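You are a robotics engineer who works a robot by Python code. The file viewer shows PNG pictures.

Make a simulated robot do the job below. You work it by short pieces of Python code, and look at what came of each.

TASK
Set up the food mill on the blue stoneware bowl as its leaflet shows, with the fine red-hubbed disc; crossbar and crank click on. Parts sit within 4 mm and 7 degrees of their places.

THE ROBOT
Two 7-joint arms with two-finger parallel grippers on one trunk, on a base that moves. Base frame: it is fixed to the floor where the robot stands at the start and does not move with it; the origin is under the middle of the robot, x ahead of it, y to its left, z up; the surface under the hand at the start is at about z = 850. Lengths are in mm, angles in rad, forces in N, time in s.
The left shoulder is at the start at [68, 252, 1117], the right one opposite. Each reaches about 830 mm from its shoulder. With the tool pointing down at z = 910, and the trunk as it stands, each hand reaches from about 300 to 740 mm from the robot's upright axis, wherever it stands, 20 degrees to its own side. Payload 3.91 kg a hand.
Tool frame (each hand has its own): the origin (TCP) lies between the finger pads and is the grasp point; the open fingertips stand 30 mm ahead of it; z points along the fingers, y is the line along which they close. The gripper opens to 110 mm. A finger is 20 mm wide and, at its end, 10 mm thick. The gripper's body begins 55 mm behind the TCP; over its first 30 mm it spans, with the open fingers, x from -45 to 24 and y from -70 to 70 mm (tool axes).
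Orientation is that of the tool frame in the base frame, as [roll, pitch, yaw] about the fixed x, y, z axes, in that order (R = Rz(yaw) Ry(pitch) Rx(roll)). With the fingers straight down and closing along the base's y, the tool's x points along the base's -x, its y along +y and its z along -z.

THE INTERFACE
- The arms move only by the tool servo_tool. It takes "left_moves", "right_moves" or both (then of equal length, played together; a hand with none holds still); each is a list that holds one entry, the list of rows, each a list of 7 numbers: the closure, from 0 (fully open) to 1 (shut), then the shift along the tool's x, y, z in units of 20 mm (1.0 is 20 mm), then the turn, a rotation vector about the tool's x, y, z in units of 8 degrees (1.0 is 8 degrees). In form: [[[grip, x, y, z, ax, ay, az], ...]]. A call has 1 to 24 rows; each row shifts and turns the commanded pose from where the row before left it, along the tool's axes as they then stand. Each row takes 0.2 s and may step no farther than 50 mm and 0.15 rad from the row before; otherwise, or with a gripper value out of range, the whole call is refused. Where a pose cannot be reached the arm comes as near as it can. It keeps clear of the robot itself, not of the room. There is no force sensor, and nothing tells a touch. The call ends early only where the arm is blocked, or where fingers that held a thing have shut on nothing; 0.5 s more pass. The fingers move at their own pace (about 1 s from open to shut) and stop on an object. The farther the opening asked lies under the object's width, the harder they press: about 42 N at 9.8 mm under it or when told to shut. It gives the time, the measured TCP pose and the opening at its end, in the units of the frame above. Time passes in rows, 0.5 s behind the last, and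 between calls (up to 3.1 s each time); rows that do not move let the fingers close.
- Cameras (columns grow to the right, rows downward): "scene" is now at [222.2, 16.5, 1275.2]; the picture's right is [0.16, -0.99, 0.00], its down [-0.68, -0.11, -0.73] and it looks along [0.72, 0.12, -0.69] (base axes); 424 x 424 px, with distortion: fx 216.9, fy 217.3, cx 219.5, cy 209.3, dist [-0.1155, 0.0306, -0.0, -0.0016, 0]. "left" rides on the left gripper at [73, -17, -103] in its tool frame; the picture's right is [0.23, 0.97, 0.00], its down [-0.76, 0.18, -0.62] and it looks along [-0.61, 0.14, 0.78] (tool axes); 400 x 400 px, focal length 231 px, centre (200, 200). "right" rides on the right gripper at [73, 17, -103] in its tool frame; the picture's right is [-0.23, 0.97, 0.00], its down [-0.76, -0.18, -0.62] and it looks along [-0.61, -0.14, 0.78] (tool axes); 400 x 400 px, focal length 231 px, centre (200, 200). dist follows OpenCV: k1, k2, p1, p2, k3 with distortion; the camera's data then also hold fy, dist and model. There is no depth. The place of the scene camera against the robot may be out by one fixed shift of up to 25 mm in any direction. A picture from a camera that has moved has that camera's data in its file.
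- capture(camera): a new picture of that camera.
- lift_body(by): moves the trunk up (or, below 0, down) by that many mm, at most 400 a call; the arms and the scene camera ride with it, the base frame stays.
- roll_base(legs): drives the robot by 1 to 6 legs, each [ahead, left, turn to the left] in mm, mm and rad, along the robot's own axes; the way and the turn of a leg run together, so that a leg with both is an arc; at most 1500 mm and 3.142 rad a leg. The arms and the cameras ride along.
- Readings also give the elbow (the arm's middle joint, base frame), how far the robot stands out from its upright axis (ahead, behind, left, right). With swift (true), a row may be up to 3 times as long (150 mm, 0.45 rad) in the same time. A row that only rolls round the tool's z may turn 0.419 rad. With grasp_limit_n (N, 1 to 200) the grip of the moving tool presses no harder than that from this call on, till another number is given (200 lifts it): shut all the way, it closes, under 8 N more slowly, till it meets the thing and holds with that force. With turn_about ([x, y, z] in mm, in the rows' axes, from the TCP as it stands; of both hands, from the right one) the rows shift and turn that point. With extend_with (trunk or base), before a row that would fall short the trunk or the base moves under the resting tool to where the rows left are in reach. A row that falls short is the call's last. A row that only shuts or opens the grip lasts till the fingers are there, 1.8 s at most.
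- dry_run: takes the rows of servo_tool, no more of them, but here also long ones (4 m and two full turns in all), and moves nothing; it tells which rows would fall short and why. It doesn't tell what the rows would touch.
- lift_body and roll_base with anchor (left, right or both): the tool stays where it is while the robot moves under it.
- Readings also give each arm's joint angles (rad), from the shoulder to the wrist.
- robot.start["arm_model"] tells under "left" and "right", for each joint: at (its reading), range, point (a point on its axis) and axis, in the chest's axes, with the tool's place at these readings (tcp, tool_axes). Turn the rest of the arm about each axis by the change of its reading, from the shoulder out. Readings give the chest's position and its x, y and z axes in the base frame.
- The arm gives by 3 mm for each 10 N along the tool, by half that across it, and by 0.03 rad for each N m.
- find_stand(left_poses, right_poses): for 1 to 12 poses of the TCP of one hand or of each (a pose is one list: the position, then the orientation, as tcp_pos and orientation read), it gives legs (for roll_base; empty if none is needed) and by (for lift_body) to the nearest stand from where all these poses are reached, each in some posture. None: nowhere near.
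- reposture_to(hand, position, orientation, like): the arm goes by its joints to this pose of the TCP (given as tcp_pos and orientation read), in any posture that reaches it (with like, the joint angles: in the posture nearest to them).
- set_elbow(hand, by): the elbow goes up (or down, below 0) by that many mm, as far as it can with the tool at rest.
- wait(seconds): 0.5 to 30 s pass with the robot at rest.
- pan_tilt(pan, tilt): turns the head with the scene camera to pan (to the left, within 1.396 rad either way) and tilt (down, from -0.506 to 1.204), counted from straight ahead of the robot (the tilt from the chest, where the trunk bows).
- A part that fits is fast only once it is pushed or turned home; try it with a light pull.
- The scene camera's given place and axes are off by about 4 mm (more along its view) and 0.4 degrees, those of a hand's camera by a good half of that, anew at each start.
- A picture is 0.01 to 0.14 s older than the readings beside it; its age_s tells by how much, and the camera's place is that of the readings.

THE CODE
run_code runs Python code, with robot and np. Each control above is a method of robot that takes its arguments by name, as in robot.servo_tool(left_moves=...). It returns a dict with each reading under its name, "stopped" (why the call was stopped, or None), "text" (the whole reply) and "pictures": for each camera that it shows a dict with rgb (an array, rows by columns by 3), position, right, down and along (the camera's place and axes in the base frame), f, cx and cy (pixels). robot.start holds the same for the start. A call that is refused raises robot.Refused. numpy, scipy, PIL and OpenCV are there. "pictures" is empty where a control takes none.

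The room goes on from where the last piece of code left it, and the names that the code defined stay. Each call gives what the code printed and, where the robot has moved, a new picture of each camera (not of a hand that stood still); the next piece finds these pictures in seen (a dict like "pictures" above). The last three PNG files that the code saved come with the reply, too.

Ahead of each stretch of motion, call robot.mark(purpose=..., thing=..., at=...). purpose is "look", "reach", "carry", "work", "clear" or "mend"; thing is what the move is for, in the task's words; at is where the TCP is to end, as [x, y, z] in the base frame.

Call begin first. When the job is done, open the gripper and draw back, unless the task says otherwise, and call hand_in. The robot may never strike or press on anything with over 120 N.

Request:
begin()

```text
The code runs in /workdir/runs/start0.
clock: 0.0
left_tcp_pos: [419.4, 211.8, 1225.1]
left_orientation: [-3.139, 0.001, 3.141]
left_finger_gap: 109.9
left_joint angles: [2.658, 0.728, -1.414, 1.723, 2.138, -2.011, 1.161]
left_elbow: [292.6, 450.4, 1267.1]
right_tcp_pos: [417.8, -110.2, 1177.3]
right_orientation: [3.139, -0.001, 3.14]
right_finger_gap: 110.0
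right_joint angles: [2.388, 0.468, -1.183, 1.766, -1.148, 2.011, -1.689]
right_elbow: [357.3, -376.1, 1225.4]
trunk travel left (down, up): [-381.0, 134.0]
robot x, y, heading: [1.3, -1.1, 0.0]
stands out: [468.0, 298.0, 522.0, 449.0]
chest position: [50.7, 0.5, 1125.2]
chest axes: [[0.8788, 0.0, -0.4773], [0.0, 1.0, 0.0], [0.4773, 0.0, 0.8788]]
head pan, tilt: [0.164, 0.757]
at 0 s; pictures: scene, right, left
```

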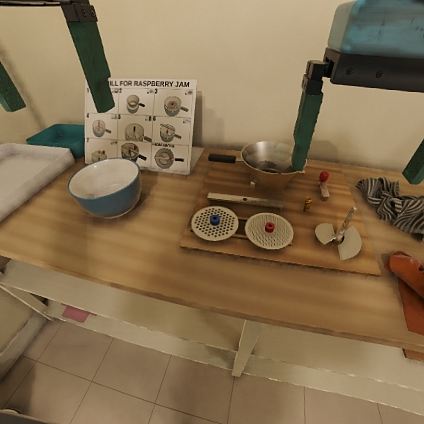

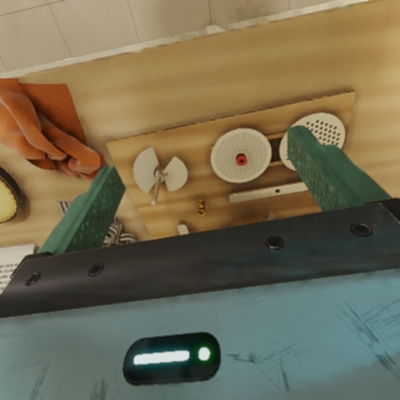

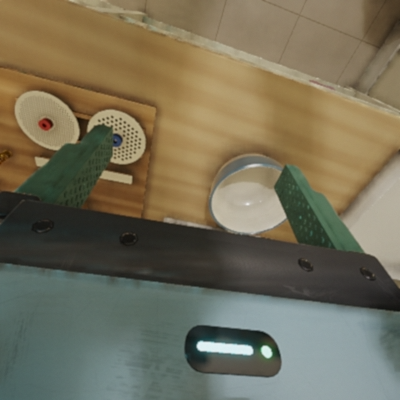

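```python
from PIL import Image
import cv2
print(robot.start.keys())
print(robot.start['text'])
print(robot.start['arm_model'])
P=robot.start['pictures']
for k,v in P.items():
    print(k,{a:b for a,b in v.items() if a!='rgb'})
def crop(p,box,s,name):
    im=Image.fromarray(p['rgb'] if isinstance(p,dict) else p).crop(box)
    im=im.resize((im.width*s,im.height*s),Image.BICUBIC); im.save(name)
crop(P['scene'],(75,70,205,180),8,'a.png')
crop(P['scene'],(175,130,385,285),5,'b.png')
crop(P['right'],(100,90,360,250),4,'c.png')
```

```text
dict_keys(['stopped', 'text', 'clock', 'left_tcp_pos', 'left_orientation', 'left_finger_gap', 'left_joint angles', 'left_elbow', 'right_tcp_pos', 'right_orientation', 'right_finger_gap', 'right_joint angles', 'right_elbow', 'trunk travel left (down, up)', 'robot x, y, heading', 'stands out', 'chest position', 'chest axes', 'head pan, tilt', 'pictures', 'arm_model'])
clock: 0.0
left_tcp_pos: [419.4, 211.8, 1225.1]
left_orientation: [-3.139, 0.001, 3.141]
left_finger_gap: 109.9
left_joint angles: [2.658, 0.728, -1.414, 1.723, 2.138, -2.011, 1.161]
left_elbow: [292.6, 450.4, 1267.1]
right_tcp_pos: [417.8, -110.2, 1177.3]
right_orientation: [3.139, -0.001, 3.14]
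right_finger_gap: 110.0
right_joint angles: [2.388, 0.468, -1.183, 1.766, -1.148, 2.011, -1.689]
right_elbow: [357.3, -376.1, 1225.4]
trunk travel left (down, up): [-381.0, 134.0]
robot x, y, heading: [1.3, -1.1, 0.0]
stands out: [468.0, 298.0, 522.0, 449.0]
chest position: [50.7, 0.5, 1125.2]
chest axes: [[0.8788, 0.0, -0.4773], [0.0, 1.0, 0.0], [0.4773, 0.0, 0.8788]]
head pan, tilt: [0.164, 0.757]
{'left': {'at': [2.65726, 0.72745, -1.41354, 1.72229, 2.13803, -2.0101, 1.16134], 'range': [[-1.15192, 2.96706], [-0.40143, 2.56563], [-2.56563, 2.56563], [0.03491, 2.51327], [-2.86234, 2.86234], [-2.00713, 2.00713], [-3.00197, 3.00197]], 'point': [[20.0, 182.0, 0.0], [20.0, 252.0, 0.0], [54.7, 318.4, 66.0], [140.7, 451.2, 239.6], [162.9, 386.0, 315.9], [186.5, 212.7, 430.2], [212.7, 212.6, 381.8]], 'axis': [[0.0, -1.0, 0.0], [-0.885, 0.0, 0.4656], [-0.3477, -0.665, -0.661], [0.9226, -0.1169, -0.3677], [-0.1128, 0.8296, -0.5469], [-0.8069, -0.3977, -0.4367], [-0.4768, 0.002, 0.879]], 'slides': [False, False, False, False, False, False, False], 'tcp': [277.1, 212.3, 263.2], 'tool_axes': [[-0.879, 0.0004, -0.4768], [0.0014, 1.0, -0.0016], [0.4768, -0.002, -0.879]]}, 'right': {'at': [2.38796, 0.46827, -1.18386, 1.76558, -1.1493, 2.00992, -1.68913], 'range': [[-1.15192, 2.96706], [-0.40143, 2.56563], [-2.56563, 2.56563], [0.03491, 2.51327], [-2.86234, 2.86234], [-2.00713, 2.00713], [-3.00197, 3.00197]], 'point': [[20.0, -182.0, 0.0], [20.0, -252.0, 0.0], [81.0, -297.1, 65.0], [223.5, -377.4, 233.4], [231.0, -297.6, 297.8], [208.5, -110.0, 386.9], [234.8, -110.0, 338.5]], 'axis': [[0.0, -1.0, 0.0], [0.7292, 0.0, -0.6843], [0.6106, -0.4514, 0.6507], [-0.7919, -0.3367, 0.5094], [-0.1075, 0.8981, 0.4265], [-0.8725, 0.1204, -0.4735], [0.4771, 0.001, -0.8789]], 'slides': [False, False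, False, False, False, False, False], 'tcp': [299.2, -109.8, 219.9], 'tool_axes': [[-0.8789, 0.0023, -0.4771], [0.0015, 1.0, 0.002], [0.4771, 0.001, -0.8789]]}}
scene {'position': array([ 222.2,   16.5, 1275.2]), 'right': array([ 0.1625, -0.9867,  0.    ]), 'down': array([-0.6781, -0.1117, -0.7265]), 'along': array([ 0.7168,  0.1181, -0.6872]), 'f': 216.9, 'cx': 219.5, 'cy': 209.3, 'fy': 217.3, 'dist': array([-0.1155,  0.0306, -0.    , -0.0016,  0.    ]), 'model': 'radial', 'age_s': 0.047}
right {'position': array([ 345.1,  -93.1, 1279.6]), 'right': array([2.298e-01, 9.732e-01, 5.000e-04]), 'down': array([ 0.7609, -0.18  ,  0.6234]), 'along': array([ 0.6067, -0.143 , -0.7819]), 'f': 230.9, 'cx': 200.0, 'cy': 200.0, 'age_s': 0.025}
left {'position': array([ 345. ,  195.1, 1327. ]), 'right': array([-0.227 ,  0.9739, -0.0025]), 'down': array([0.7626, 0.1793, 0.6215]), 'along': array([ 0.6058,  0.1391, -0.7834]), 'f': 230.9, 'cx': 200.0, 'cy': 200.0, 'age_s': 0.023}
at 0 s; pictures: a.png, b.png, c.png
```

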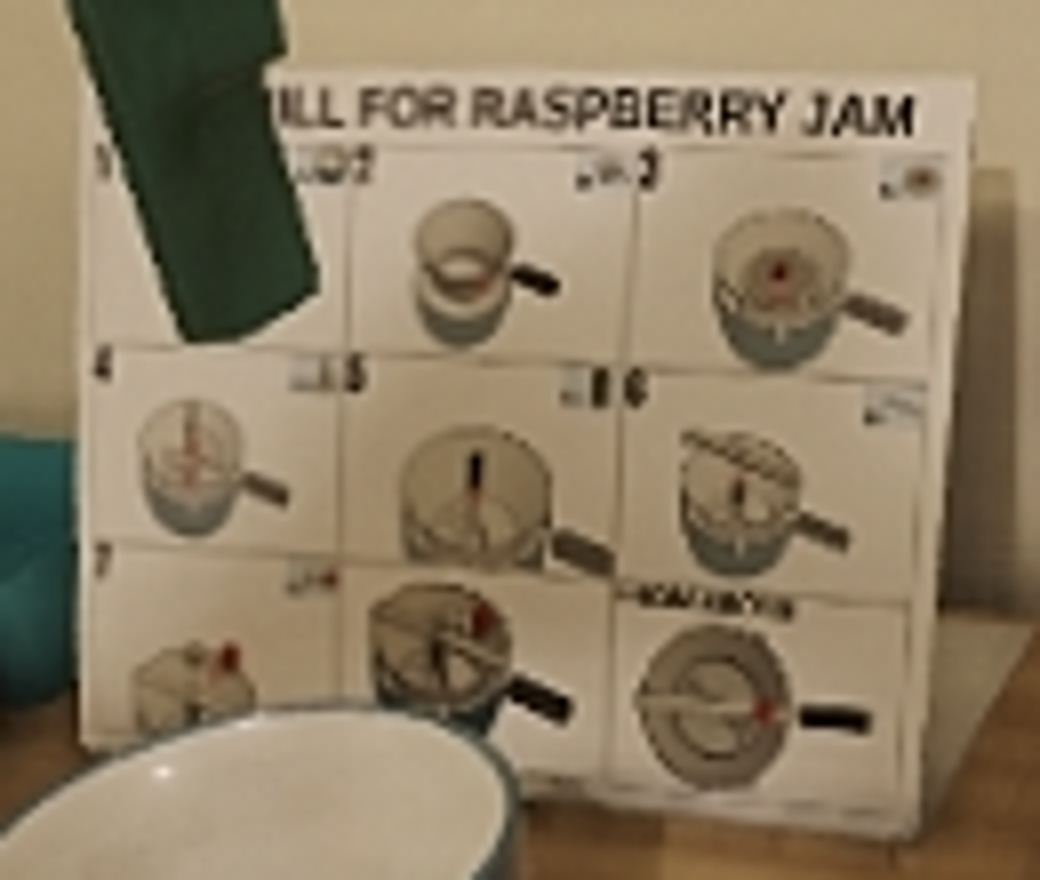

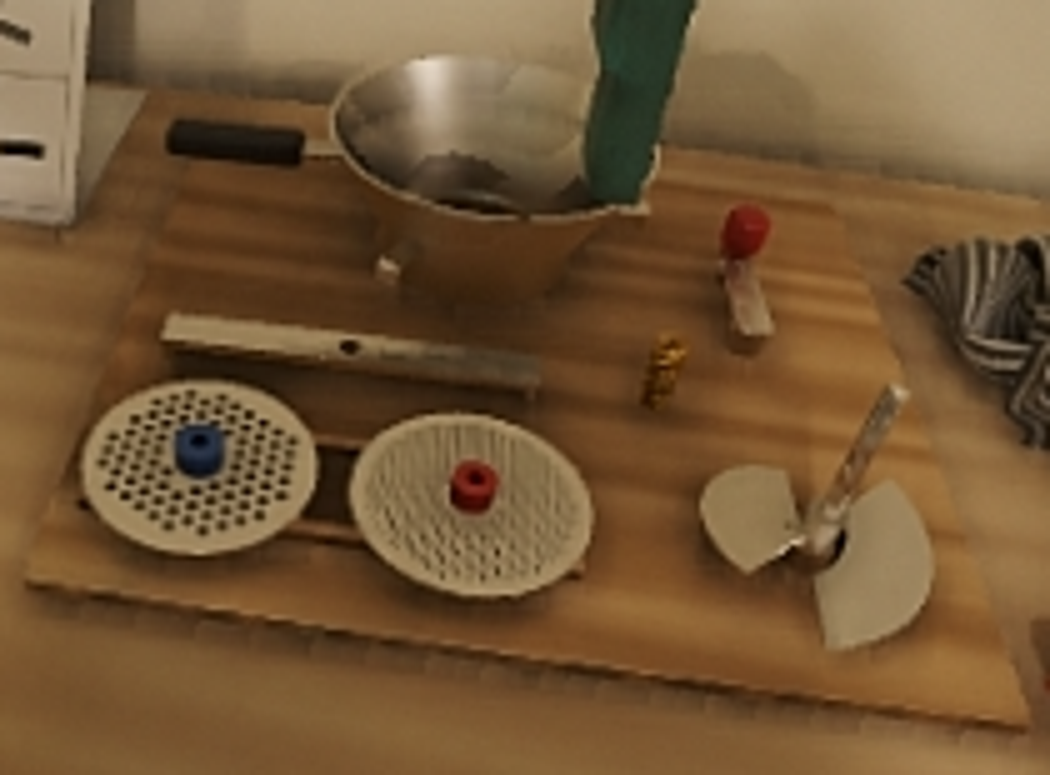

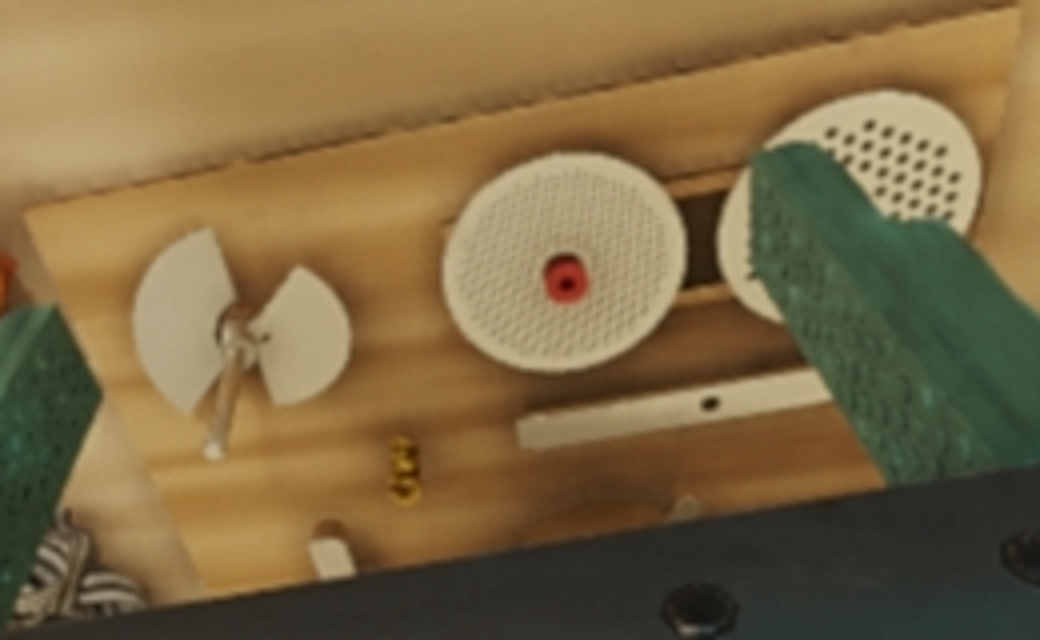

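```python
from scipy.spatial.transform import Rotation as Rot
from scipy.optimize import least_squares
np.set_printoptions(precision=2,suppress=True,linewidth=160)
def Kof(p):
    return np.array([[p['f'],0,p['cx']],[0,p.get('fy',p['f']),p['cy']],[0,0,1.]]), np.array(p.get('dist',np.zeros(5)),float)
def Rof(p): return np.array([p['right'],p['down'],p['along']]).T
def ray(p,u,v):
    K,d=Kof(p)
    q=cv2.undistortPointsIter(np.array([[[u,v]]],float),K,d,None,None,(3,100,1e-9))[0,0]
    r=Rof(p)@np.array([q[0],q[1],1]); return np.array(p['position'],float), r/np.linalg.norm(r)
def onz(p,u,v,z):
    o,r=ray(p,u,v); return o+r*(z-o[2])/r[2]
def proj(p,X):
    X=np.atleast_2d(np.array(X,float)); K,d=Kof(p)
    c=(X-p['position'])@Rof(p)
    uv,_=cv2.projectPoints(c,np.zeros(3),np.zeros(3),K,d); return uv[:,0]
def tri(obs):
    A=np.zeros((3,3));b=np.zeros(3)
    for p,u,v in obs:
        o,r=ray(p,u,v);M=np.eye(3)-np.outer(r,r);A+=M;b+=M@o
    X=np.linalg.solve(A,b)
    return X,[proj(p,X)[0]-[u,v] for p,u,v in obs]
def cap(cam,n=1):
    ps=[robot.capture(camera=cam)['pictures'][cam] for i in range(n)]
    p=dict(ps[-1]); p['rgb']=np.mean([q['rgb'].astype(float) for q in ps],0).round().astype(np.uint8)
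    p['all']=[q['rgb'] for q in ps]
    return p
r=robot.capture(camera='scene'); print(r['text'])
S0=cap('scene',4);R0=cap('right',4);L0=cap('left',4)
print(np.std(np.array(S0['all'],float),0).mean(),np.std(np.array(R0['all'],float),0).mean())
print('red hub',tri([(S0,175+474/5,130+477/5),(R0,100+567/4,90+283/4)]))
print('bar hole',tri([(S0,175+350/5,130+347/5),(R0,100+711/4,90+403/4)]))
print('shaft top',tri([(S0,175+897/5,130+392/5),(R0,100+213/4,90+452/4)]))
print('board corner R',tri([(S0,175+1028/5,130+722/5),(R0,100+24/4,90+213/4)]))
print('board corner L',tri([(S0,175+25/5,130+580/5),(R0,100+1020/4,90+8/4)]))
print('leaflet', onz(S0,190,174,850),onz(S0,85,164,850))
crop(L0,(0,60,320,260),3,'a.png')
crop(S0,(50,130,160,230),8,'b.png')
crop(S0,(0,0,424,424),2,'c.png')
```

```text
taken
0.6069142218572746 6.924381304064334
red hub (array([584.54, -55.58, 883.69]), [array([3.4 , 3.27]), array([5.17, 2.58])])
bar hole (array([686.43,  13.24, 869.7 ]), [array([2.35, 2.86]), array([4.14, 2.51])])
shaft top (array([ 571.3 , -217.35,  980.76]), [array([4.53, 2.51]), array([5.71, 1.86])])
board corner R (array([ 489.78, -298.04,  877.17]), [array([4.41, 1.96]), array([5.01, 1.18])])
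board corner L (array([513.39, 154.33, 850.72]), [array([2.5 , 3.21]), array([5.38, 2.41])])
leaflet [824.37 219.22 850.  ] [833.14 646.08 850.  ]
at 0 s; pictures: a.png, b.png, c.png
```

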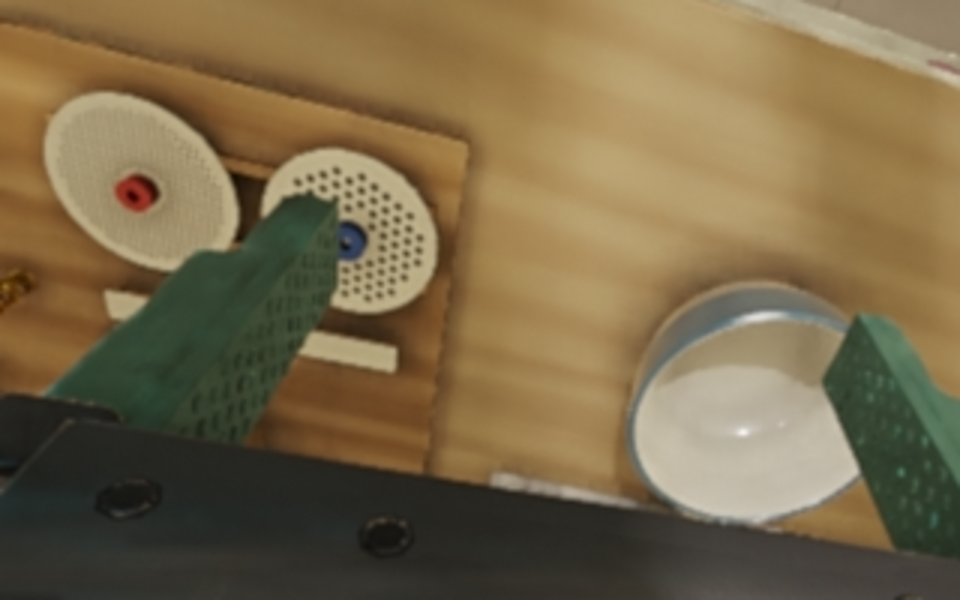

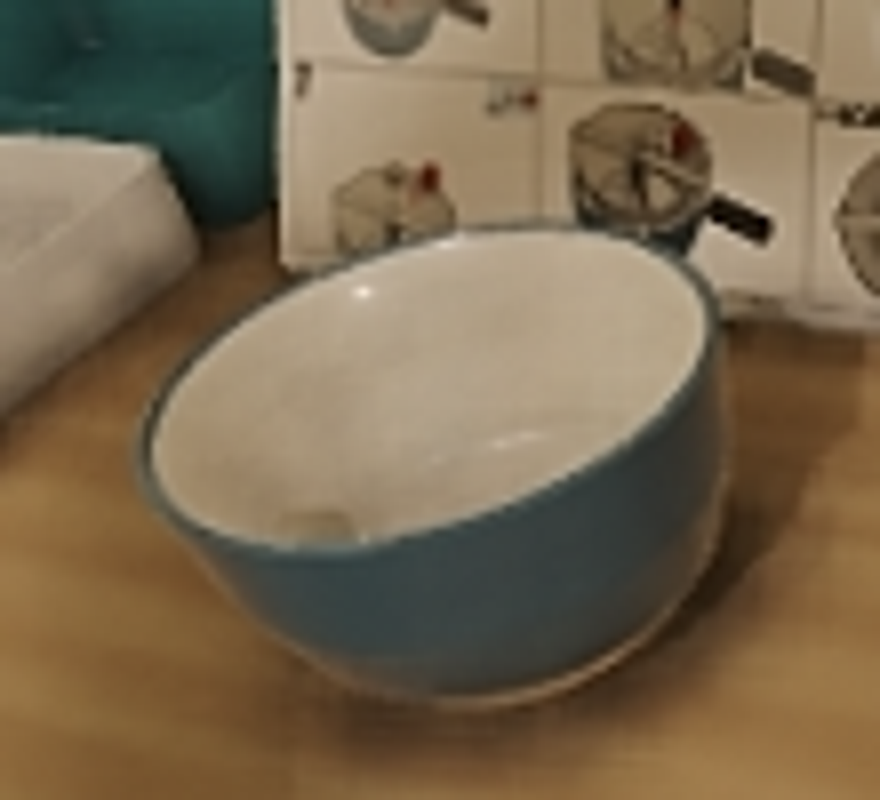

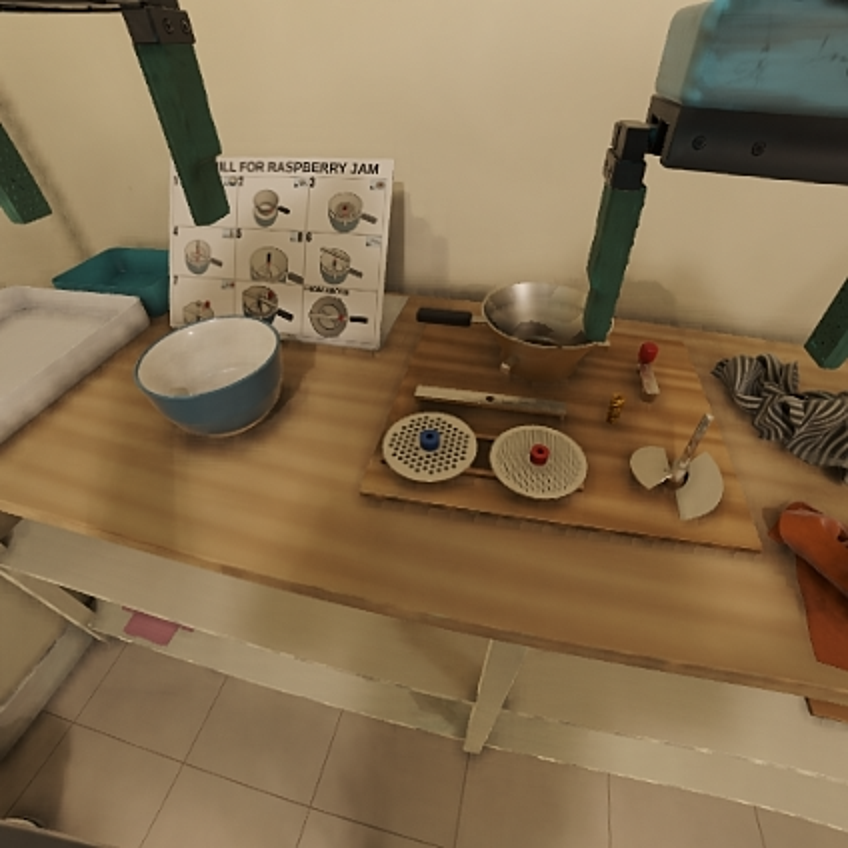

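```python
from PIL import ImageDraw
def zoom(p,box,s,name,pts=None,lines=None,grid=True,gamma=1.0):
    a=p['rgb'] if isinstance(p,dict) else p
    if gamma!=1: a=(255*(a/255.)**gamma).astype(np.uint8)
    im=Image.fromarray(a).crop(box)
    im=im.resize((int(im.width*s),int(im.height*s)),Image.BICUBIC)
    d=ImageDraw.Draw(im)
    if grid:
        st=10 if s>=5 else 20 if s>=3 else 50
        for u in range(-(-box[0]//st)*st,box[2],st):
            d.line([((u-box[0])*s,0),((u-box[0])*s,8)],fill=(255,255,0)); d.text(((u-box[0])*s+2,8),str(u),fill=(255,255,0))
        for v in range(-(-box[1]//st)*st,box[3],st):
            d.line([(0,(v-box[1])*s),(8,(v-box[1])*s)],fill=(255,255,0)); d.text((10,(v-box[1])*s-5),str(v),fill=(255,255,0))
    if pts is not None:
        for u,v in proj(p,pts):
            x,y=(u-box[0])*s,(v-box[1])*s
            d.ellipse([x-1.5,y-1.5,x+1.5,y+1.5],fill=(0,255,255))
    if lines is not None:
        for L in lines:
            q=(proj(p,L)-box[:2])*s
            d.line([tuple(x) for x in q],fill=(0,255,0),width=1)
    im.save(name); return im
def pose(r,h):
    return np.array(r[h+'_tcp_pos'],float),Rot.from_euler('xyz',r[h+'_orientation']).as_matrix()
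def tips(r,h):
    t,R=pose(r,h); g=r[h+'_finger_gap']/2
    return np.array([t+R@[x,s*y,30] for s in(-1,1) for y in (g,g+10) for x in(-10,10)])
st=robot.start
zoom(S0,(0,50,130,130),8,'a.png',pts=tips(st,'left'))
zoom(S0,(280,130,424,200),7,'b.png',pts=tips(st,'right'))
zoom(R0,(50,100,400,260),3,'c.png',pts=tips(st,'right'))
for n,(u,v,z) in dict(edge=(212,297,850),edge2=(400,345,850),edge3=(20,255,850),leg=(237,375,0),base=(50,415,300),base2=(50,415,800)).items(): print(n,onz(S0,u,v,z))
dn=[np.pi,0,np.pi]
for kw in [dict(right_poses=[[620,390,1100]+dn,[780,-220,900]+dn,[585,-55,880]+dn]),dict(left_poses=[[810,100,950]+dn]),dict(right_poses=[[620,390,1100]+dn])]:
    print(robot.find_stand(**kw)['text'])
```

```text
edge [408.6   62.49 850.  ]
edge2 [ 363.26 -296.27  850.  ]
edge3 [420.31 555.24 850.  ]
leg [400.2  -42.41   0.  ]
base [126.53 591.7  300.  ]
base2 [175.58 296.79 800.  ]
legs: [[75.0, 75.0, 0.0], [0.0, 0.0, 1.047]]
by: 0.0
legs: [[75.0, 0.0, 0.0], [0.0, 0.0, -1.047]]
by: 0.0
legs: [[75.0, 375.0, 0.0], [0.0, 0.0, 0.262]]
by: 0.0
at 0 s; pictures: scene, a.png, b.png, c.png
```

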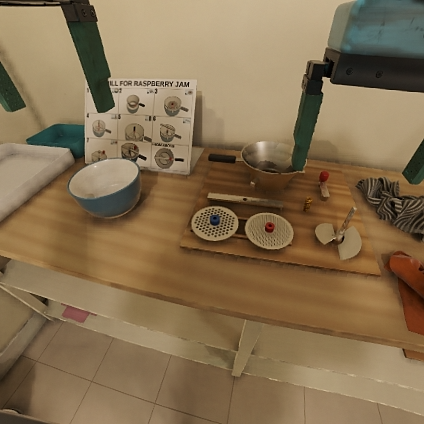

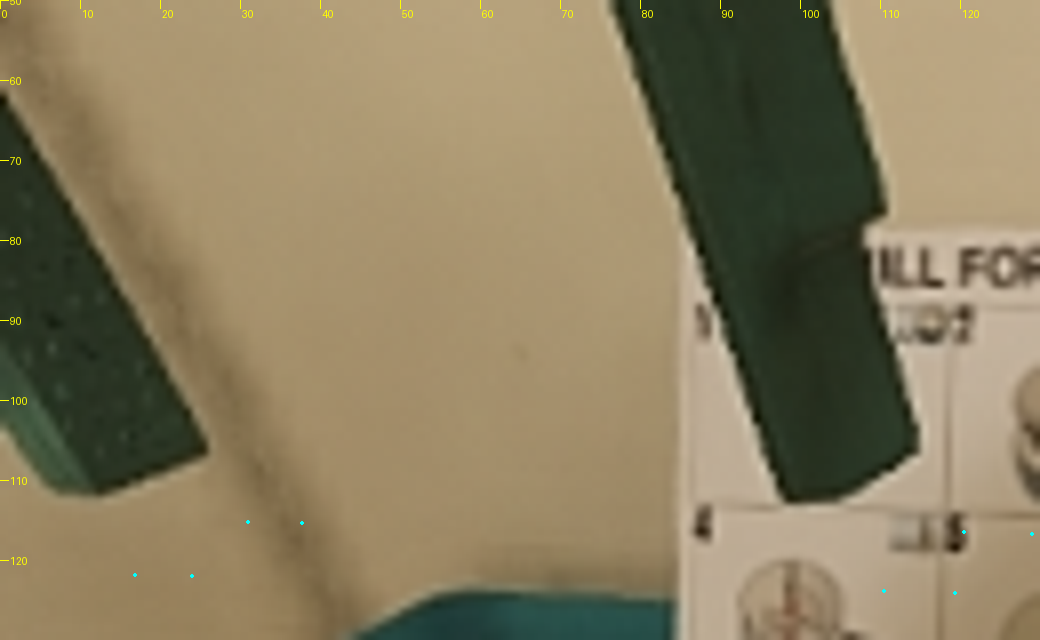

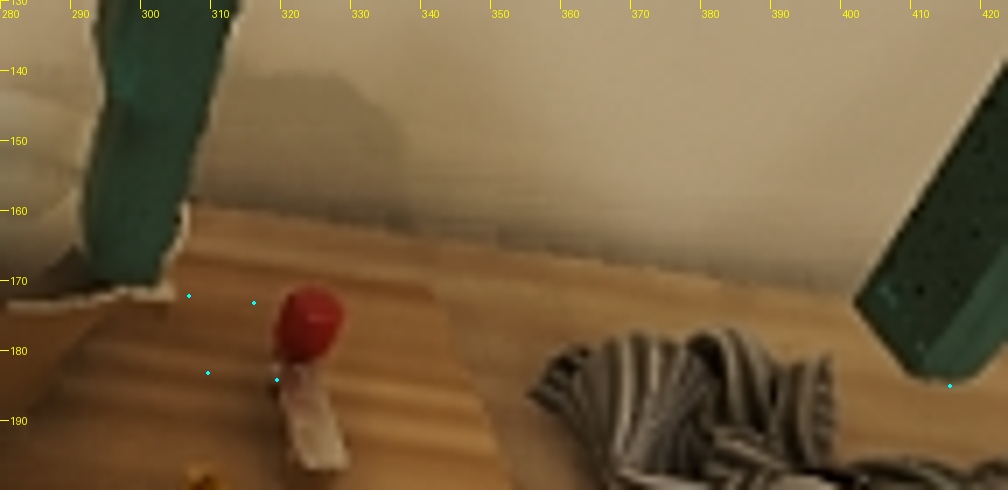

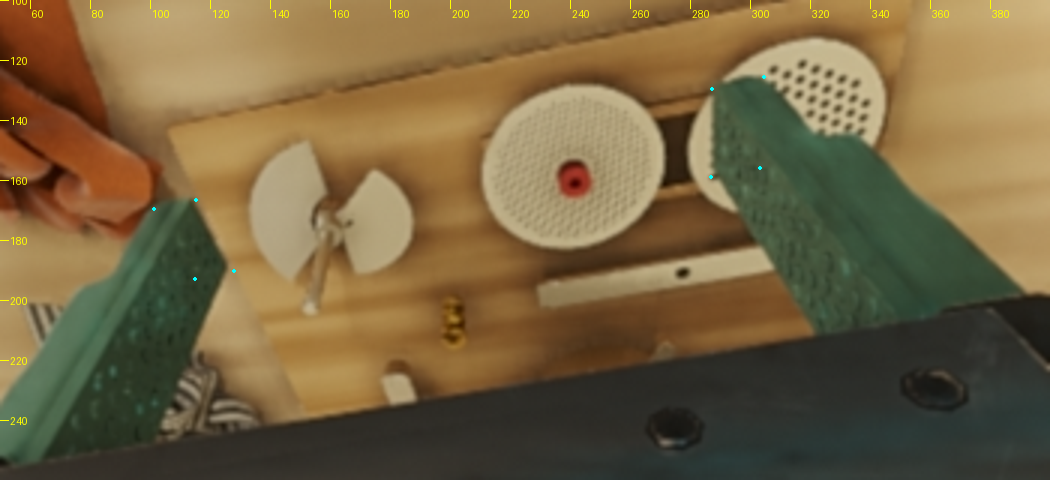

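```python
PICS={}
def reg(name,p,cam,head=0.0):
    p=dict(p); p['cam']=cam; p['heading']=head; PICS[name]=p; return p
reg('S0',S0,'scene');reg('R0',R0,'right');reg('L0',L0,'left')
CAL={'scene':np.zeros(9),'left':np.zeros(6),'right':np.zeros(6)}
def C(name,cal=None):
    p=dict(PICS[name]); c=(cal or CAL)[p['cam']]
    U,_,Vt=np.linalg.svd(Rof(p)); R=U@Vt
    pos=np.array(p['position'])+R@c[:3]
    if p['cam']=='scene': pos=pos+Rot.from_euler('z',p['heading']).apply(c[6:9])
    R=R@Rot.from_rotvec(np.radians(c[3:6])).as_matrix()
    p['position']=pos;p['right'],p['down'],p['along']=R.T
    return p
FIX=[]  # (pic,u,v,X,sigma)
OBS={}  # point -> [(pic,u,v)]
def tp(r,h,x,y,z):
    t,R=pose(r,h); return t+R@[x,y,z]
for h,x,y,u,v in [('left',-10,55,26,106.3),('left',10,55,12.5,112),('left',10,64,6.5,111.3),('left',-10,-64,114.8,106.3),('left',10,-64,104.7,112.7),('left',10,-55,98,112.7),
  ('right',10,55,302.5,171),('right',10,64,294.5,170.5),('right',-10,64,291.5,160),('right',-10,-55,402,173),('right',10,-55,410.5,183.7),('right',10,-64,419,184.5)]:
    FIX.append(('S0',u,v,tp(st,h,x,y,30),1.5))
OBS['redhub']=[('S0',175+474/5,130+477/5),('R0',100+567/4,90+283/4),('L0',132/3,60+195/3)]
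OBS['barhole']=[('S0',175+350/5,130+347/5),('R0',100+711/4,90+403/4)]
OBS['shafttop']=[('S0',175+897/5,130+392/5),('R0',100+213/4,90+452/4)]
OBS['bR']=[('S0',175+1028/5,130+722/5),('R0',100+24/4,90+213/4)]
OBS['bL']=[('S0',175+25/5,130+580/5),('R0',100+1020/4,90+8/4),('L0',467/3,60+143/3)]
OBS['barLnear']=[('S0',175+162/5,130+335/5),('L0',397/3,60+347/3)]
OBS['barLfar']=[('S0',175+170/5,130+313/5),('L0',395/3,60+372/3)]
OBS['barRnear']=[('S0',175+540/5,130+381/5),('L0',104/3,60+291/3),('R0',100+516/4,90+422/4)]
PTS={}
def BA(verbose=True):
    global CAL
    names=list(OBS)
    X0=[tri([(C(n),u,v) for n,u,v in OBS[k]])[0] for k in names]
    def un(x): return {'scene':x[:9],'left':x[9:15],'right':x[15:21]},x[21:].reshape(-1,3)
    def f(x):
        cal,X=un(x); cs={n:C(n,cal) for n in set([o[0] for k in names for o in OBS[k]]+[o[0] for o in FIX])}
        r=[cal['scene']/[3,3,5,.4,.4,.4,15,15,15],cal['left']/[1.5,1.5,2.5,.2,.2,.2],cal['right']/[1.5,1.5,2.5,.2,.2,.2]]
        for n,u,v,Xf,s in FIX: r.append((proj(cs[n],Xf)[0]-[u,v])/s)
        for k,Xk in zip(names,X):
            for n,u,v in OBS[k]: r.append((proj(cs[n],Xk)[0]-[u,v])/0.5)
        return np.concatenate(r)
    s=least_squares(f,np.concatenate([CAL['scene'],CAL['left'],CAL['right'],np.ravel(X0)]),loss='soft_l1',f_scale=2)
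    CAL,X=un(s.x)
    for k,Xk in zip(names,X):
        PTS[k]=Xk
        if verbose: print(k,Xk,[(n,np.round(proj(C(n),Xk)[0]-[u,v],1).tolist()) for n,u,v in OBS[k]])
    print(CAL,s.cost)
BA()
print([np.round(proj(C(n),X)[0]-[u,v],1).tolist() for n,u,v,X,s in FIX])
s=C('S0')
for n,(u,v,z) in dict(edge=(212,297,850),edge2=(400,345,850),edge3=(20,255,850),leg=(237,375,0),back=(340,164,850),leafR=(190,174,850),leafL=(85,164,850)).items(): print(n,onz(s,u,v,z))
```

```text
redhub [575.63 -63.77 884.96] [('S0', [0.3, 0.2]), ('R0', [0.2, 0.1]), ('L0', [0.0, -0.1])]
barhole [670.11   3.28 877.28] [('S0', [-0.1, -0.1]), ('R0', [-0.1, -0.0])]
shafttop [ 574.73 -230.34  967.45] [('S0', [-0.1, -0.0]), ('R0', [-0.1, -0.0])]
bR [ 492.59 -315.87  856.95] [('S0', [0.1, 0.0]), ('R0', [0.1, 0.0])]
bL [503.31 140.95 857.13] [('S0', [-0.1, -0.2]), ('R0', [-0.2, -0.2]), ('L0', [0.0, 0.1])]
barLnear [660.21 107.29 878.36] [('S0', [-0.3, 0.4]), ('L0', [-0.3, 0.3])]
barLfar [685.36 106.92 875.27] [('S0', [0.0, -0.0]), ('L0', [0.0, -0.0])]
barRnear [ 659.32 -100.77  877.29] [('S0', [0.2, -0.1]), ('L0', [0.1, -0.2]), ('R0', [0.1, 0.1])]
{'scene': array([  0.53,   0.47,  -0.17,  -0.14,   0.  ,   0.07,  -7.03, -16.7 ,  -7.65]), 'left': array([-0.16,  0.36,  0.82, -0.08, -0.01,  0.06]), 'right': array([ 0.28, -0.35,  0.2 ,  0.02,  0.06, -0.09])} 4.558191151544174
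[[1.0, -0.4], [0.1, -0.2], [-0.2, 0.4], [-0.0, -0.2], [-0.2, 0.1], [-1.2, -0.0], [1.0, 0.2], [0.1, -0.2], [1.3, 0.2], [-0.8, -0.3], [-0.6, 0.1], [-0.5, 0.3]]
edge [396.54  44.32 850.  ]
edge2 [ 351.8  -307.36  850.  ]
edge3 [408.5  527.64 850.  ]
leg [388.38 -58.94   0.  ]
back [ 965.72 -338.9   850.  ]
leafR [802.9  197.15 850.  ]
leafL [812.04 614.89 850.  ]
at 0 s; pictures: none, as the robot has not moved
```

```python
def circ(c,r,n=72,R=np.eye(3)):
    a=np.linspace(0,2*np.pi,n+1); return np.array(c)+ (np.c_[r*np.cos(a),r*np.sin(a),0*a])@R.T
def fitcircle(obs,x0,fixz=None,fixr=None):
    def f(x):
        z=x[2] if fixz is None else fixz; r=x[3] if fixr is None else fixr
        res=[]
        for p,pts in obs:
            q=proj(p,circ([x[0],x[1],z],r,720))
            for uv in pts:
                i=np.argmin(np.linalg.norm(q[:-1]-uv,axis=1)); t=q[i+1]-q[i]; t/=np.linalg.norm(t); d=uv-q[i]
                res.append(t[0]*d[1]-t[1]*d[0])
        return np.r_[res,1e-4*(x-x0)]
    s=least_squares(f,np.array(x0,float),diff_step=1e-4,loss='soft_l1',f_scale=0.5)
    x=s.x.copy()
    if fixz is not None:x[2]=fixz
    if fixr is not None:x[3]=fixr
    return x,np.std(s.fun)
bs=np.array([(145,450),(160,505),(230,545),(310,555),(400,542),(500,510),(600,460),(680,390),(713,320),(690,265),(620,232),(530,226),(440,235),(350,262),(260,312),(180,385)])/8+[50,130]
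bl=np.array([(632,425),(650,375),(700,338),(780,318),(840,325),(650,485),(700,515),(760,521),(820,503)])/3+[0,60]
print(fitcircle([(C('S0'),bs),(C('L0'),bl)],[600,370,950,95]))
ms=np.array([(332,120),(345,88),(400,60),(470,56),(560,70),(655,160),(640,195),(540,217),(450,210),(380,182),(345,152)])/5+[175,130]
for z in (930,945,960): print(fitcircle([(C('S0'),ms)],[800,-60,950,95],fixz=z), onz(C('S0'),209,157.5,z),onz(C('S0'),236,159.5,z))
zoom(S0,(200,130,315,205),9,'a.png',gamma=0.7)
zoom(S0,(295,165,370,265),10,'b.png',gamma=0.7)
zoom(S0,(140,135,200,180),16,'c.png')
```

```text
(array([622.91, 375.58, 948.09,  92.11]), np.float64(0.4389808075491619))
(array([831.69, -70.25, 930.  , 100.69]), np.float64(0.30125406524149073)) [784.94 125.19 930.  ] [786.61  42.94 930.  ]
(array([804.26, -67.16, 945.  ,  96.21]), np.float64(0.30126793776841176)) [759.59 119.59 945.  ] [761.18  40.99 945.  ]
(array([776.83, -64.07, 960.  ,  91.73]), np.float64(0.3012734055842464)) [734.24 113.99 960.  ] [735.76  39.05 960.  ]
at 0 s; pictures: a.png, b.png, c.png
```

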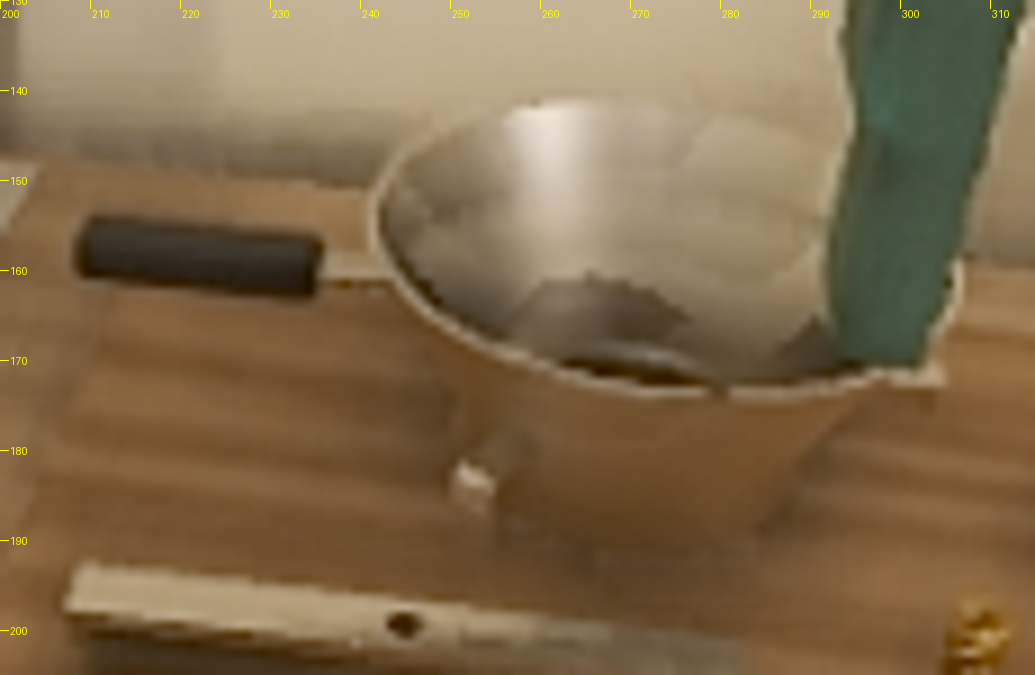

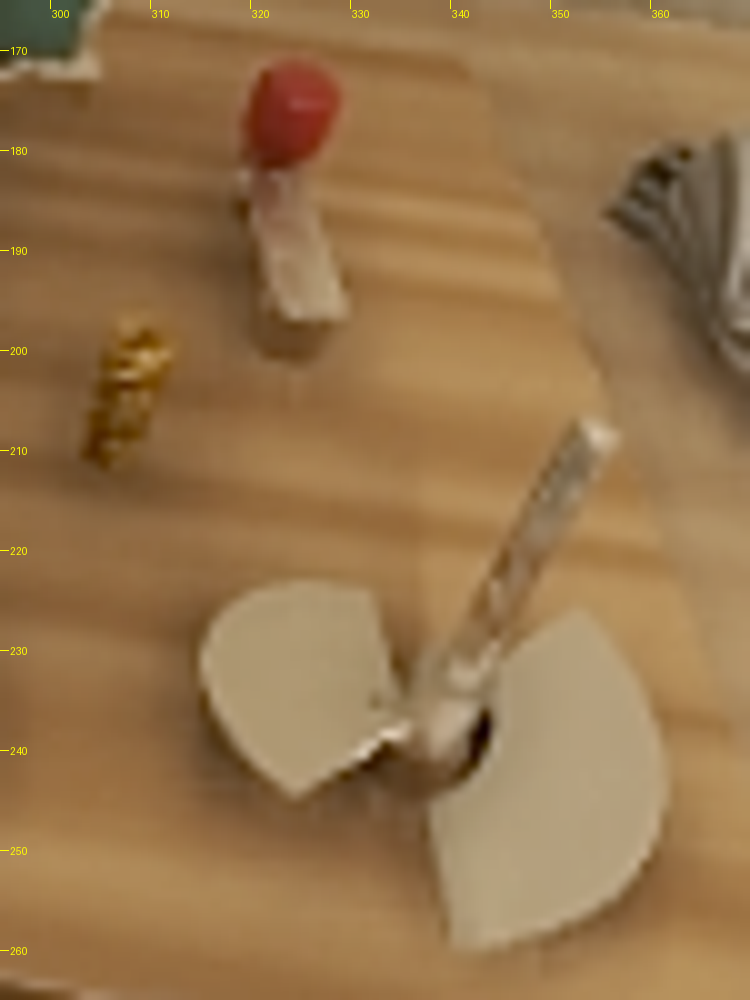

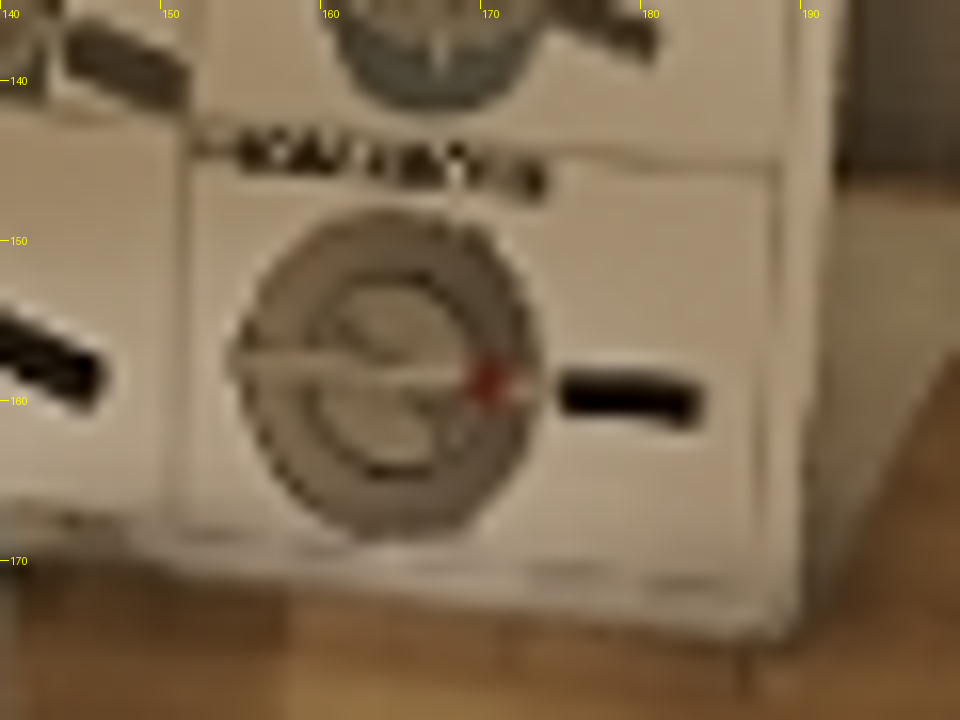

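```python
s=C('S0')
for u in (110,150,190,220,250,290,330): print(u,onz(s,u,423.5,0),onz(s,u,423.5,300))
AM=st['arm_model']
def fk(h,q):
    m=AM[h]; R=np.eye(3); t=np.zeros(3); pts=[]
    for a,p,ax,qi in zip(m['at'],m['point'],m['axis'],q):
        p=np.array(p); pts.append(R@p+t)
        Ri=Rot.from_rotvec(np.array(ax)/np.linalg.norm(ax)*(qi-a)).as_matrix()
        t=t+R@(p-Ri@p); R=R@Ri
    return R@np.array(m['tcp'])+t, R@np.array(m['tool_axes']).T, np.array(pts)
def chest(r): return np.array(r['chest position']),np.array(r['chest axes']).T
def chest_at(x,y,hd):
    c,Rc=chest(st); Rz=Rot.from_euler('z',hd).as_matrix(); return Rz@c+[x,y,0],Rz@Rc
def ik(h,ch,t,R,q0):
    c,Rc=ch; tl=Rc.T@(np.array(t)-c); Rl=Rc.T@R; rg=np.array(AM[h]['range'])
    q0=np.clip(q0,rg[:,0]+1e-3,rg[:,1]-1e-3)
    def f(q):
        p,Rq,_=fk(h,q); return np.r_[p-tl,200*Rot.from_matrix(Rq@Rl.T).as_rotvec(),1.0*(q-q0)]
    s=least_squares(f,q0,bounds=(rg[:,0],rg[:,1]),max_nfev=60)
    return s.x,np.linalg.norm(s.fun[:6]),Rc@fk(h,s.x)[2][3]+c
c,Rc=chest(st);p,R,pts=fk('right',st['right_joint angles']);print(Rc@p+c,Rc@R,pts@Rc.T+c)
def Rd(yaw=0,pitch=0,roll=0):
    # fingers down; yaw (deg) about base z; pitch>0 swings the fingers away from the camera side
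    return Rot.from_euler('z',yaw,degrees=True).as_matrix()@Rot.from_euler('y',-pitch,degrees=True).as_matrix()@Rot.from_euler('x',roll,degrees=True).as_matrix()@np.diag([-1.,1,-1])
for stand in [(110,200,0.3),(100,220,0.45)]:
    ch=chest_at(*stand); print(stand, ch[1]@np.array([20,-252,0])+ch[0])
    for n,t in dict(handle=(785,70,935),disc=(576,-64,900),rotor=(575,-230,950),crank=(745,-220,890),bowl=(623,376,1090),bowllow=(623,376,950)).items():
        for yaw in (-90,0,90):
            q,e,el=ik('right',ch,t,Rd(yaw),np.array([1.5,0.5,-1,1.2,-1,1.5,-1.2])); print(n,yaw,q,round(e,1),el)
```

```text
110 [110.   467.52   0.  ] [134.81 356.66 300.  ]
150 [142.02 294.42   0.  ] [159.25 224.54 300.  ]
190 [172.84 122.07   0.  ] [182.78  92.99 300.  ]
220 [194.35  -7.09   0.  ] [199.2  -5.6 300. ]
250 [ 214.36 -136.64    0.  ] [ 214.47 -104.49  300.  ]
290 [ 239.17 -310.62    0.  ] [ 233.41 -237.28  300.  ]
330 [ 263.28 -486.11    0.  ] [ 251.81 -371.23  300.  ]
[ 418.17 -109.33 1175.84] [[-1.  0. -0.]
 [ 0.  1.  0.]
 [ 0.  0. -1.]] [[  68.28 -181.5  1115.65]
 [  68.28 -251.5  1115.65]
 [ 152.92 -296.58 1143.67]
 [ 358.53 -376.83 1223.68]
 [ 395.76 -297.02 1276.75]
 [ 418.31 -109.44 1365.89]
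 [ 418.28 -109.47 1310.8 ]]
(110, 200, 0.3) [ 249.55  -20.09 1115.65]
handle -90 [ 1.9   0.74 -1.25  1.32 -1.74  1.73 -0.73] 0.0 [ 560.51 -137.03 1080.33]
handle 0 [ 1.93  0.75 -1.31  1.32 -1.71  1.71 -2.3 ] 0.0 [ 560.64 -138.6  1087.39]
handle 90 [ 2.7   0.62 -2.57  1.83 -1.68  0.85 -3.  ] 108.8 [ 532.75 -122.08 1260.64]
disc -90 [ 1.45  1.47 -1.02  2.25 -1.65  1.56 -0.51] 0.0 [ 400.19 -317.61 1095.52]
disc 0 [ 1.46  1.48 -1.03  2.25 -1.65  1.56 -2.08] 0.0 [ 400.17 -317.63 1095.81]
disc 90 [ 2.8   1.19 -2.57  2.43 -1.83  1.33 -3.  ] 77.7 [ 454.87 -272.89 1190.15]
rotor -90 [ 1.55  1.87 -1.1   2.03 -1.45  1.48 -1.08] 0.0 [ 290.82 -348.05 1164.13]
rotor 0 [ 1.58  1.87 -1.12  2.03 -1.46  1.49 -2.65] 0.0 [ 290.78 -348.5  1161.05]
rotor 90 [ 0.16  2.57 -0.88  1.98 -2.86 -0.55 -2.52] 54.4 [ 409.66 -180.51 1361.11]
crank -90 [ 1.59  1.31 -1.06  1.36 -1.7   1.59 -1.25] 0.0 [ 444.14 -288.92 1077.24]
crank 0 [ 1.61  1.31 -1.09  1.36 -1.69  1.59 -2.82] 0.0 [ 444.2  -289.12 1078.94]
crank 90 [ 2.59  1.24 -2.57  1.9  -2.22  1.11 -3.  ] 173.5 [ 454.95 -280.58 1155.3 ]
bowl -90 [ 2.27  0.05 -1.35  1.16 -1.47  1.86 -0.12] 0.0 [ 556.83   88.62 1189.04]
bowl 0 [ 2.25  0.04 -1.32  1.16 -1.5   1.88 -1.69] 0.0 [ 557.47   90.   1184.14]
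bowl 90 [ 2.2   0.09 -1.24  1.34 -1.57  1.89 -3.  ] 38.8 [ 565.44   75.53 1167.58]
bowllow -90 [ 2.    0.1  -1.39  1.31 -1.68  1.72 -0.08] 0.0 [ 569.41   74.9  1098.68]
bowllow 0 [ 2.03  0.1  -1.43  1.31 -1.65  1.69 -1.65] 0.0 [ 570.01   73.86 1105.53]
bowllow 90 [ 2.14  0.15 -1.6   1.44 -1.57  1.54 -3.  ] 30.9 [ 573.     60.37 1138.69]
(100, 220, 0.45) [ 270.87   23.24 1115.65]
handle -90 [ 1.78  1.02 -1.12  1.46 -1.74  1.76 -0.73] 0.0 [ 561.34 -136.25 1073.1 ]
handle 0 [ 1.82  1.03 -1.17  1.46 -1.72  1.74 -2.3 ] 0.0 [ 561.35 -137.64 1078.78]
handle 90 [ 2.75  0.92 -2.57  1.91 -1.76  1.05 -3.  ] 111.5 [ 545.68 -127.56 1231.23]
disc -90 [ 1.48  1.82 -1.17  2.3  -1.58  1.35 -0.62] 0.0 [ 377.45 -290.74 1156.57]
disc 0 [ 1.48  1.82 -1.17  2.3  -1.58  1.35 -2.19] 0.0 [ 377.44 -290.73 1156.7 ]
disc 90 [ 0.16  2.57 -0.64  2.43 -2.07  0.17 -3.  ] 43.1 [ 455.95 -105.25 1362.35]
rotor -90 [ 1.6   2.14 -1.27  2.   -1.39  1.38 -1.24] 0.0 [ 279.58 -301.43 1193.98]
rotor 0 [ 1.66  2.13 -1.3   2.   -1.41  1.42 -2.8 ] 0.0 [ 278.38 -303.99 1182.58]
rotor 90 [ 0.18  2.57 -1.13  1.92 -2.86 -0.64 -2.56] 31.3 [ 444.93 -119.24 1362.69]
crank -90 [ 1.44  1.58 -1.06  1.37 -1.54  1.46 -1.33] 0.0 [ 441.3  -264.1  1113.21]
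crank 0 [ 1.44  1.58 -1.06  1.37 -1.55  1.46 -2.9 ] 0.0 [ 441.33 -264.08 1113.19]
crank 90 [-0.34  2.51 -0.73  1.37 -2.86 -0.81 -2.23] 0.0 [ 548.18  -78.94 1271.48]
bowl -90 [ 2.22  0.33 -1.28  1.42 -1.48  1.92  0.  ] 0.0 [ 593.71   88.52 1171.68]
bowl 0 [ 2.19  0.33 -1.25  1.42 -1.5   1.95 -1.57] 0.0 [ 594.25   90.8  1165.49]
bowl 90 [ 2.12  0.32 -1.15  1.49 -1.57  2.01 -3.  ] 20.9 [ 596.18   93.05 1146.1 ]
bowllow -90 [ 1.93  0.38 -1.3   1.55 -1.71  1.78  0.02] 0.0 [ 599.03   74.37 1079.32]
bowllow 0 [ 1.97  0.39 -1.35  1.55 -1.67  1.75 -1.55] 0.0 [ 600.3    72.34 1089.42]
bowllow 90 [ 2.11  0.41 -1.55  1.61 -1.57  1.6  -3.  ] 16.7 [ 602.05   65.46 1128.43]
at 0 s; pictures: none, as the robot has not moved
```

```python
robot.mark(purpose='look',thing='floor between base and table',at=st['right_tcp_pos'])
r=robot.pan_tilt(pan=-0.1,tilt=1.15); print(r['text'])
S1=reg('S1',cap('scene',2),'scene')
zoom(C('S1'),(0,0,424,424),2.4,'a.png',gamma=0.6,lines=[np.array([[x,y,0] for y in np.linspace(-400,400,20)]) for x in (0,200,400)])
```

```text
clock: 1.3
left_tcp_pos: [419.4, 211.8, 1225.1]
left_orientation: [-3.139, 0.001, 3.141]
left_finger_gap: 109.9
left_joint angles: [2.658, 0.728, -1.414, 1.723, 2.138, -2.011, 1.161]
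left_elbow: [292.6, 450.4, 1267.1]
right_tcp_pos: [417.8, -110.3, 1177.3]
right_orientation: [3.139, -0.001, 3.14]
right_finger_gap: 110.0
right_joint angles: [2.388, 0.468, -1.183, 1.766, -1.148, 2.011, -1.689]
right_elbow: [357.3, -376.1, 1225.4]
trunk travel left (down, up): [-381.0, 134.0]
robot x, y, heading: [1.3, -1.1, 0.0]
stands out: [468.0, 298.0, 522.0, 449.0]
chest position: [50.7, 0.5, 1125.2]
chest axes: [[0.8788, 0.0, -0.4773], [0.0, 1.0, 0.0], [0.4773, 0.0, 0.8788]]
head pan, tilt: [-0.101, 1.148]
at 1 s; pictures: scene, a.png
```

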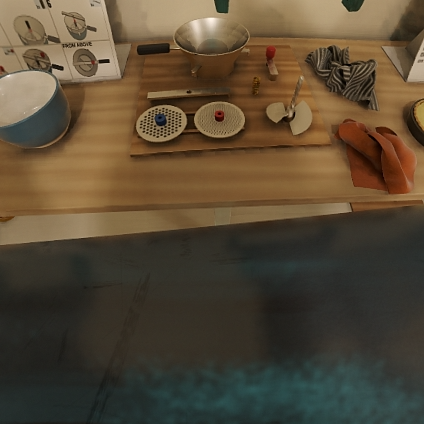

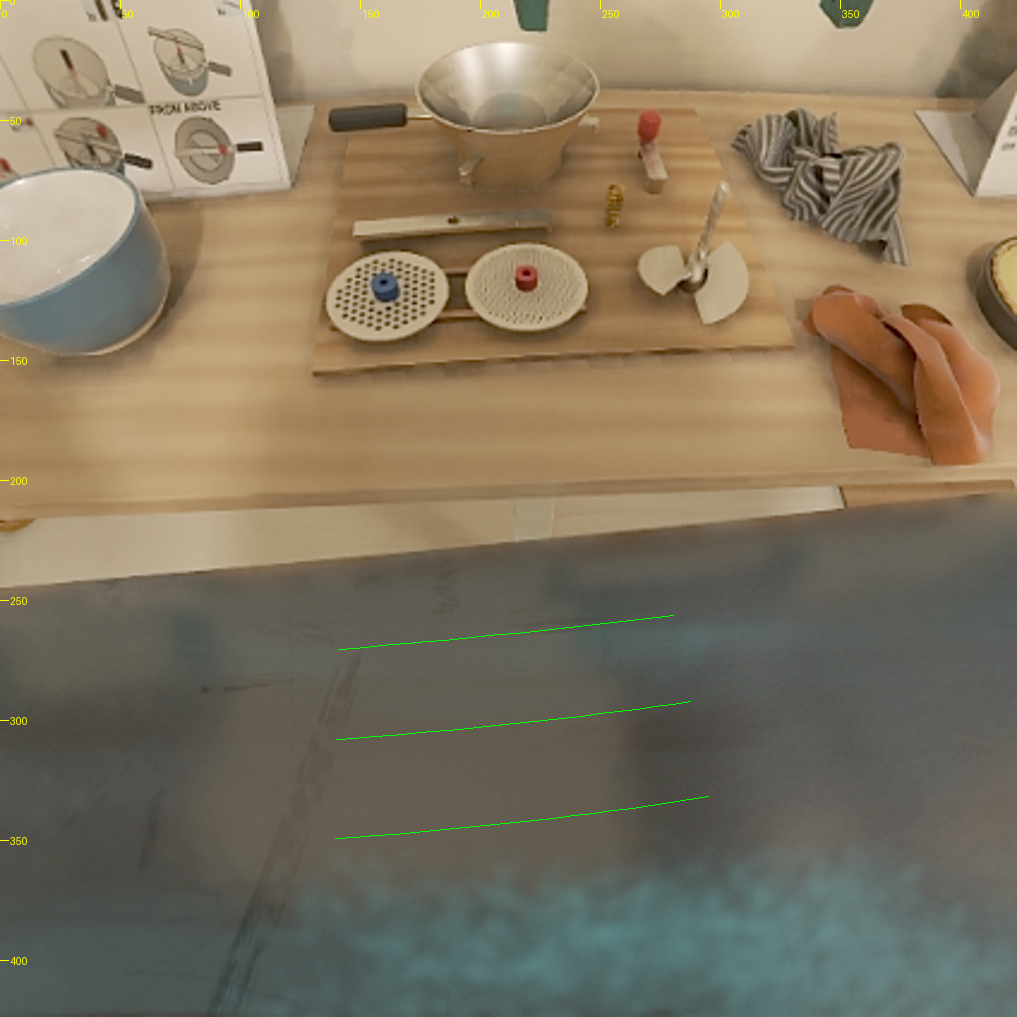

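```python
s=C('S1'); print(s['position'],s['along'])
for u,v in [(20,210),(100,207),(220,202),(400,194)]: print(onz(s,u,v,850))
s0=C('S0')
for u,v in [(235,376),(240,376),(50,320)]: print('leg',onz(s0,u,v,0))
zoom(C('S1'),(125,10,330,150),5,'a.png',gamma=0.8,pts=np.array(list(PTS.values())))
zoom(C('S1'),(0,0,130,90),8,'b.png',gamma=0.8)
zoom(C('S0'),(0,230,424,424),2.5,'c.png',gamma=0.6,lines=[np.array([[x,y,0] for y in np.linspace(-400,800,20)]) for x in (200,300,400)])
```

```text
[ 184.33  -24.28 1233.41] [ 0.4  -0.04 -0.91]
[395.52 375.7  850.  ]
[383.85 196.72 850.  ]
[369.81 -44.1  850.  ]
[ 350.35 -435.44  850.  ]
leg [382.7 -49.8   0. ]
leg [386.34 -73.9    0.  ]
leg [ 446.24 1039.98    0.  ]
at 1 s; pictures: a.png, b.png, c.png
```

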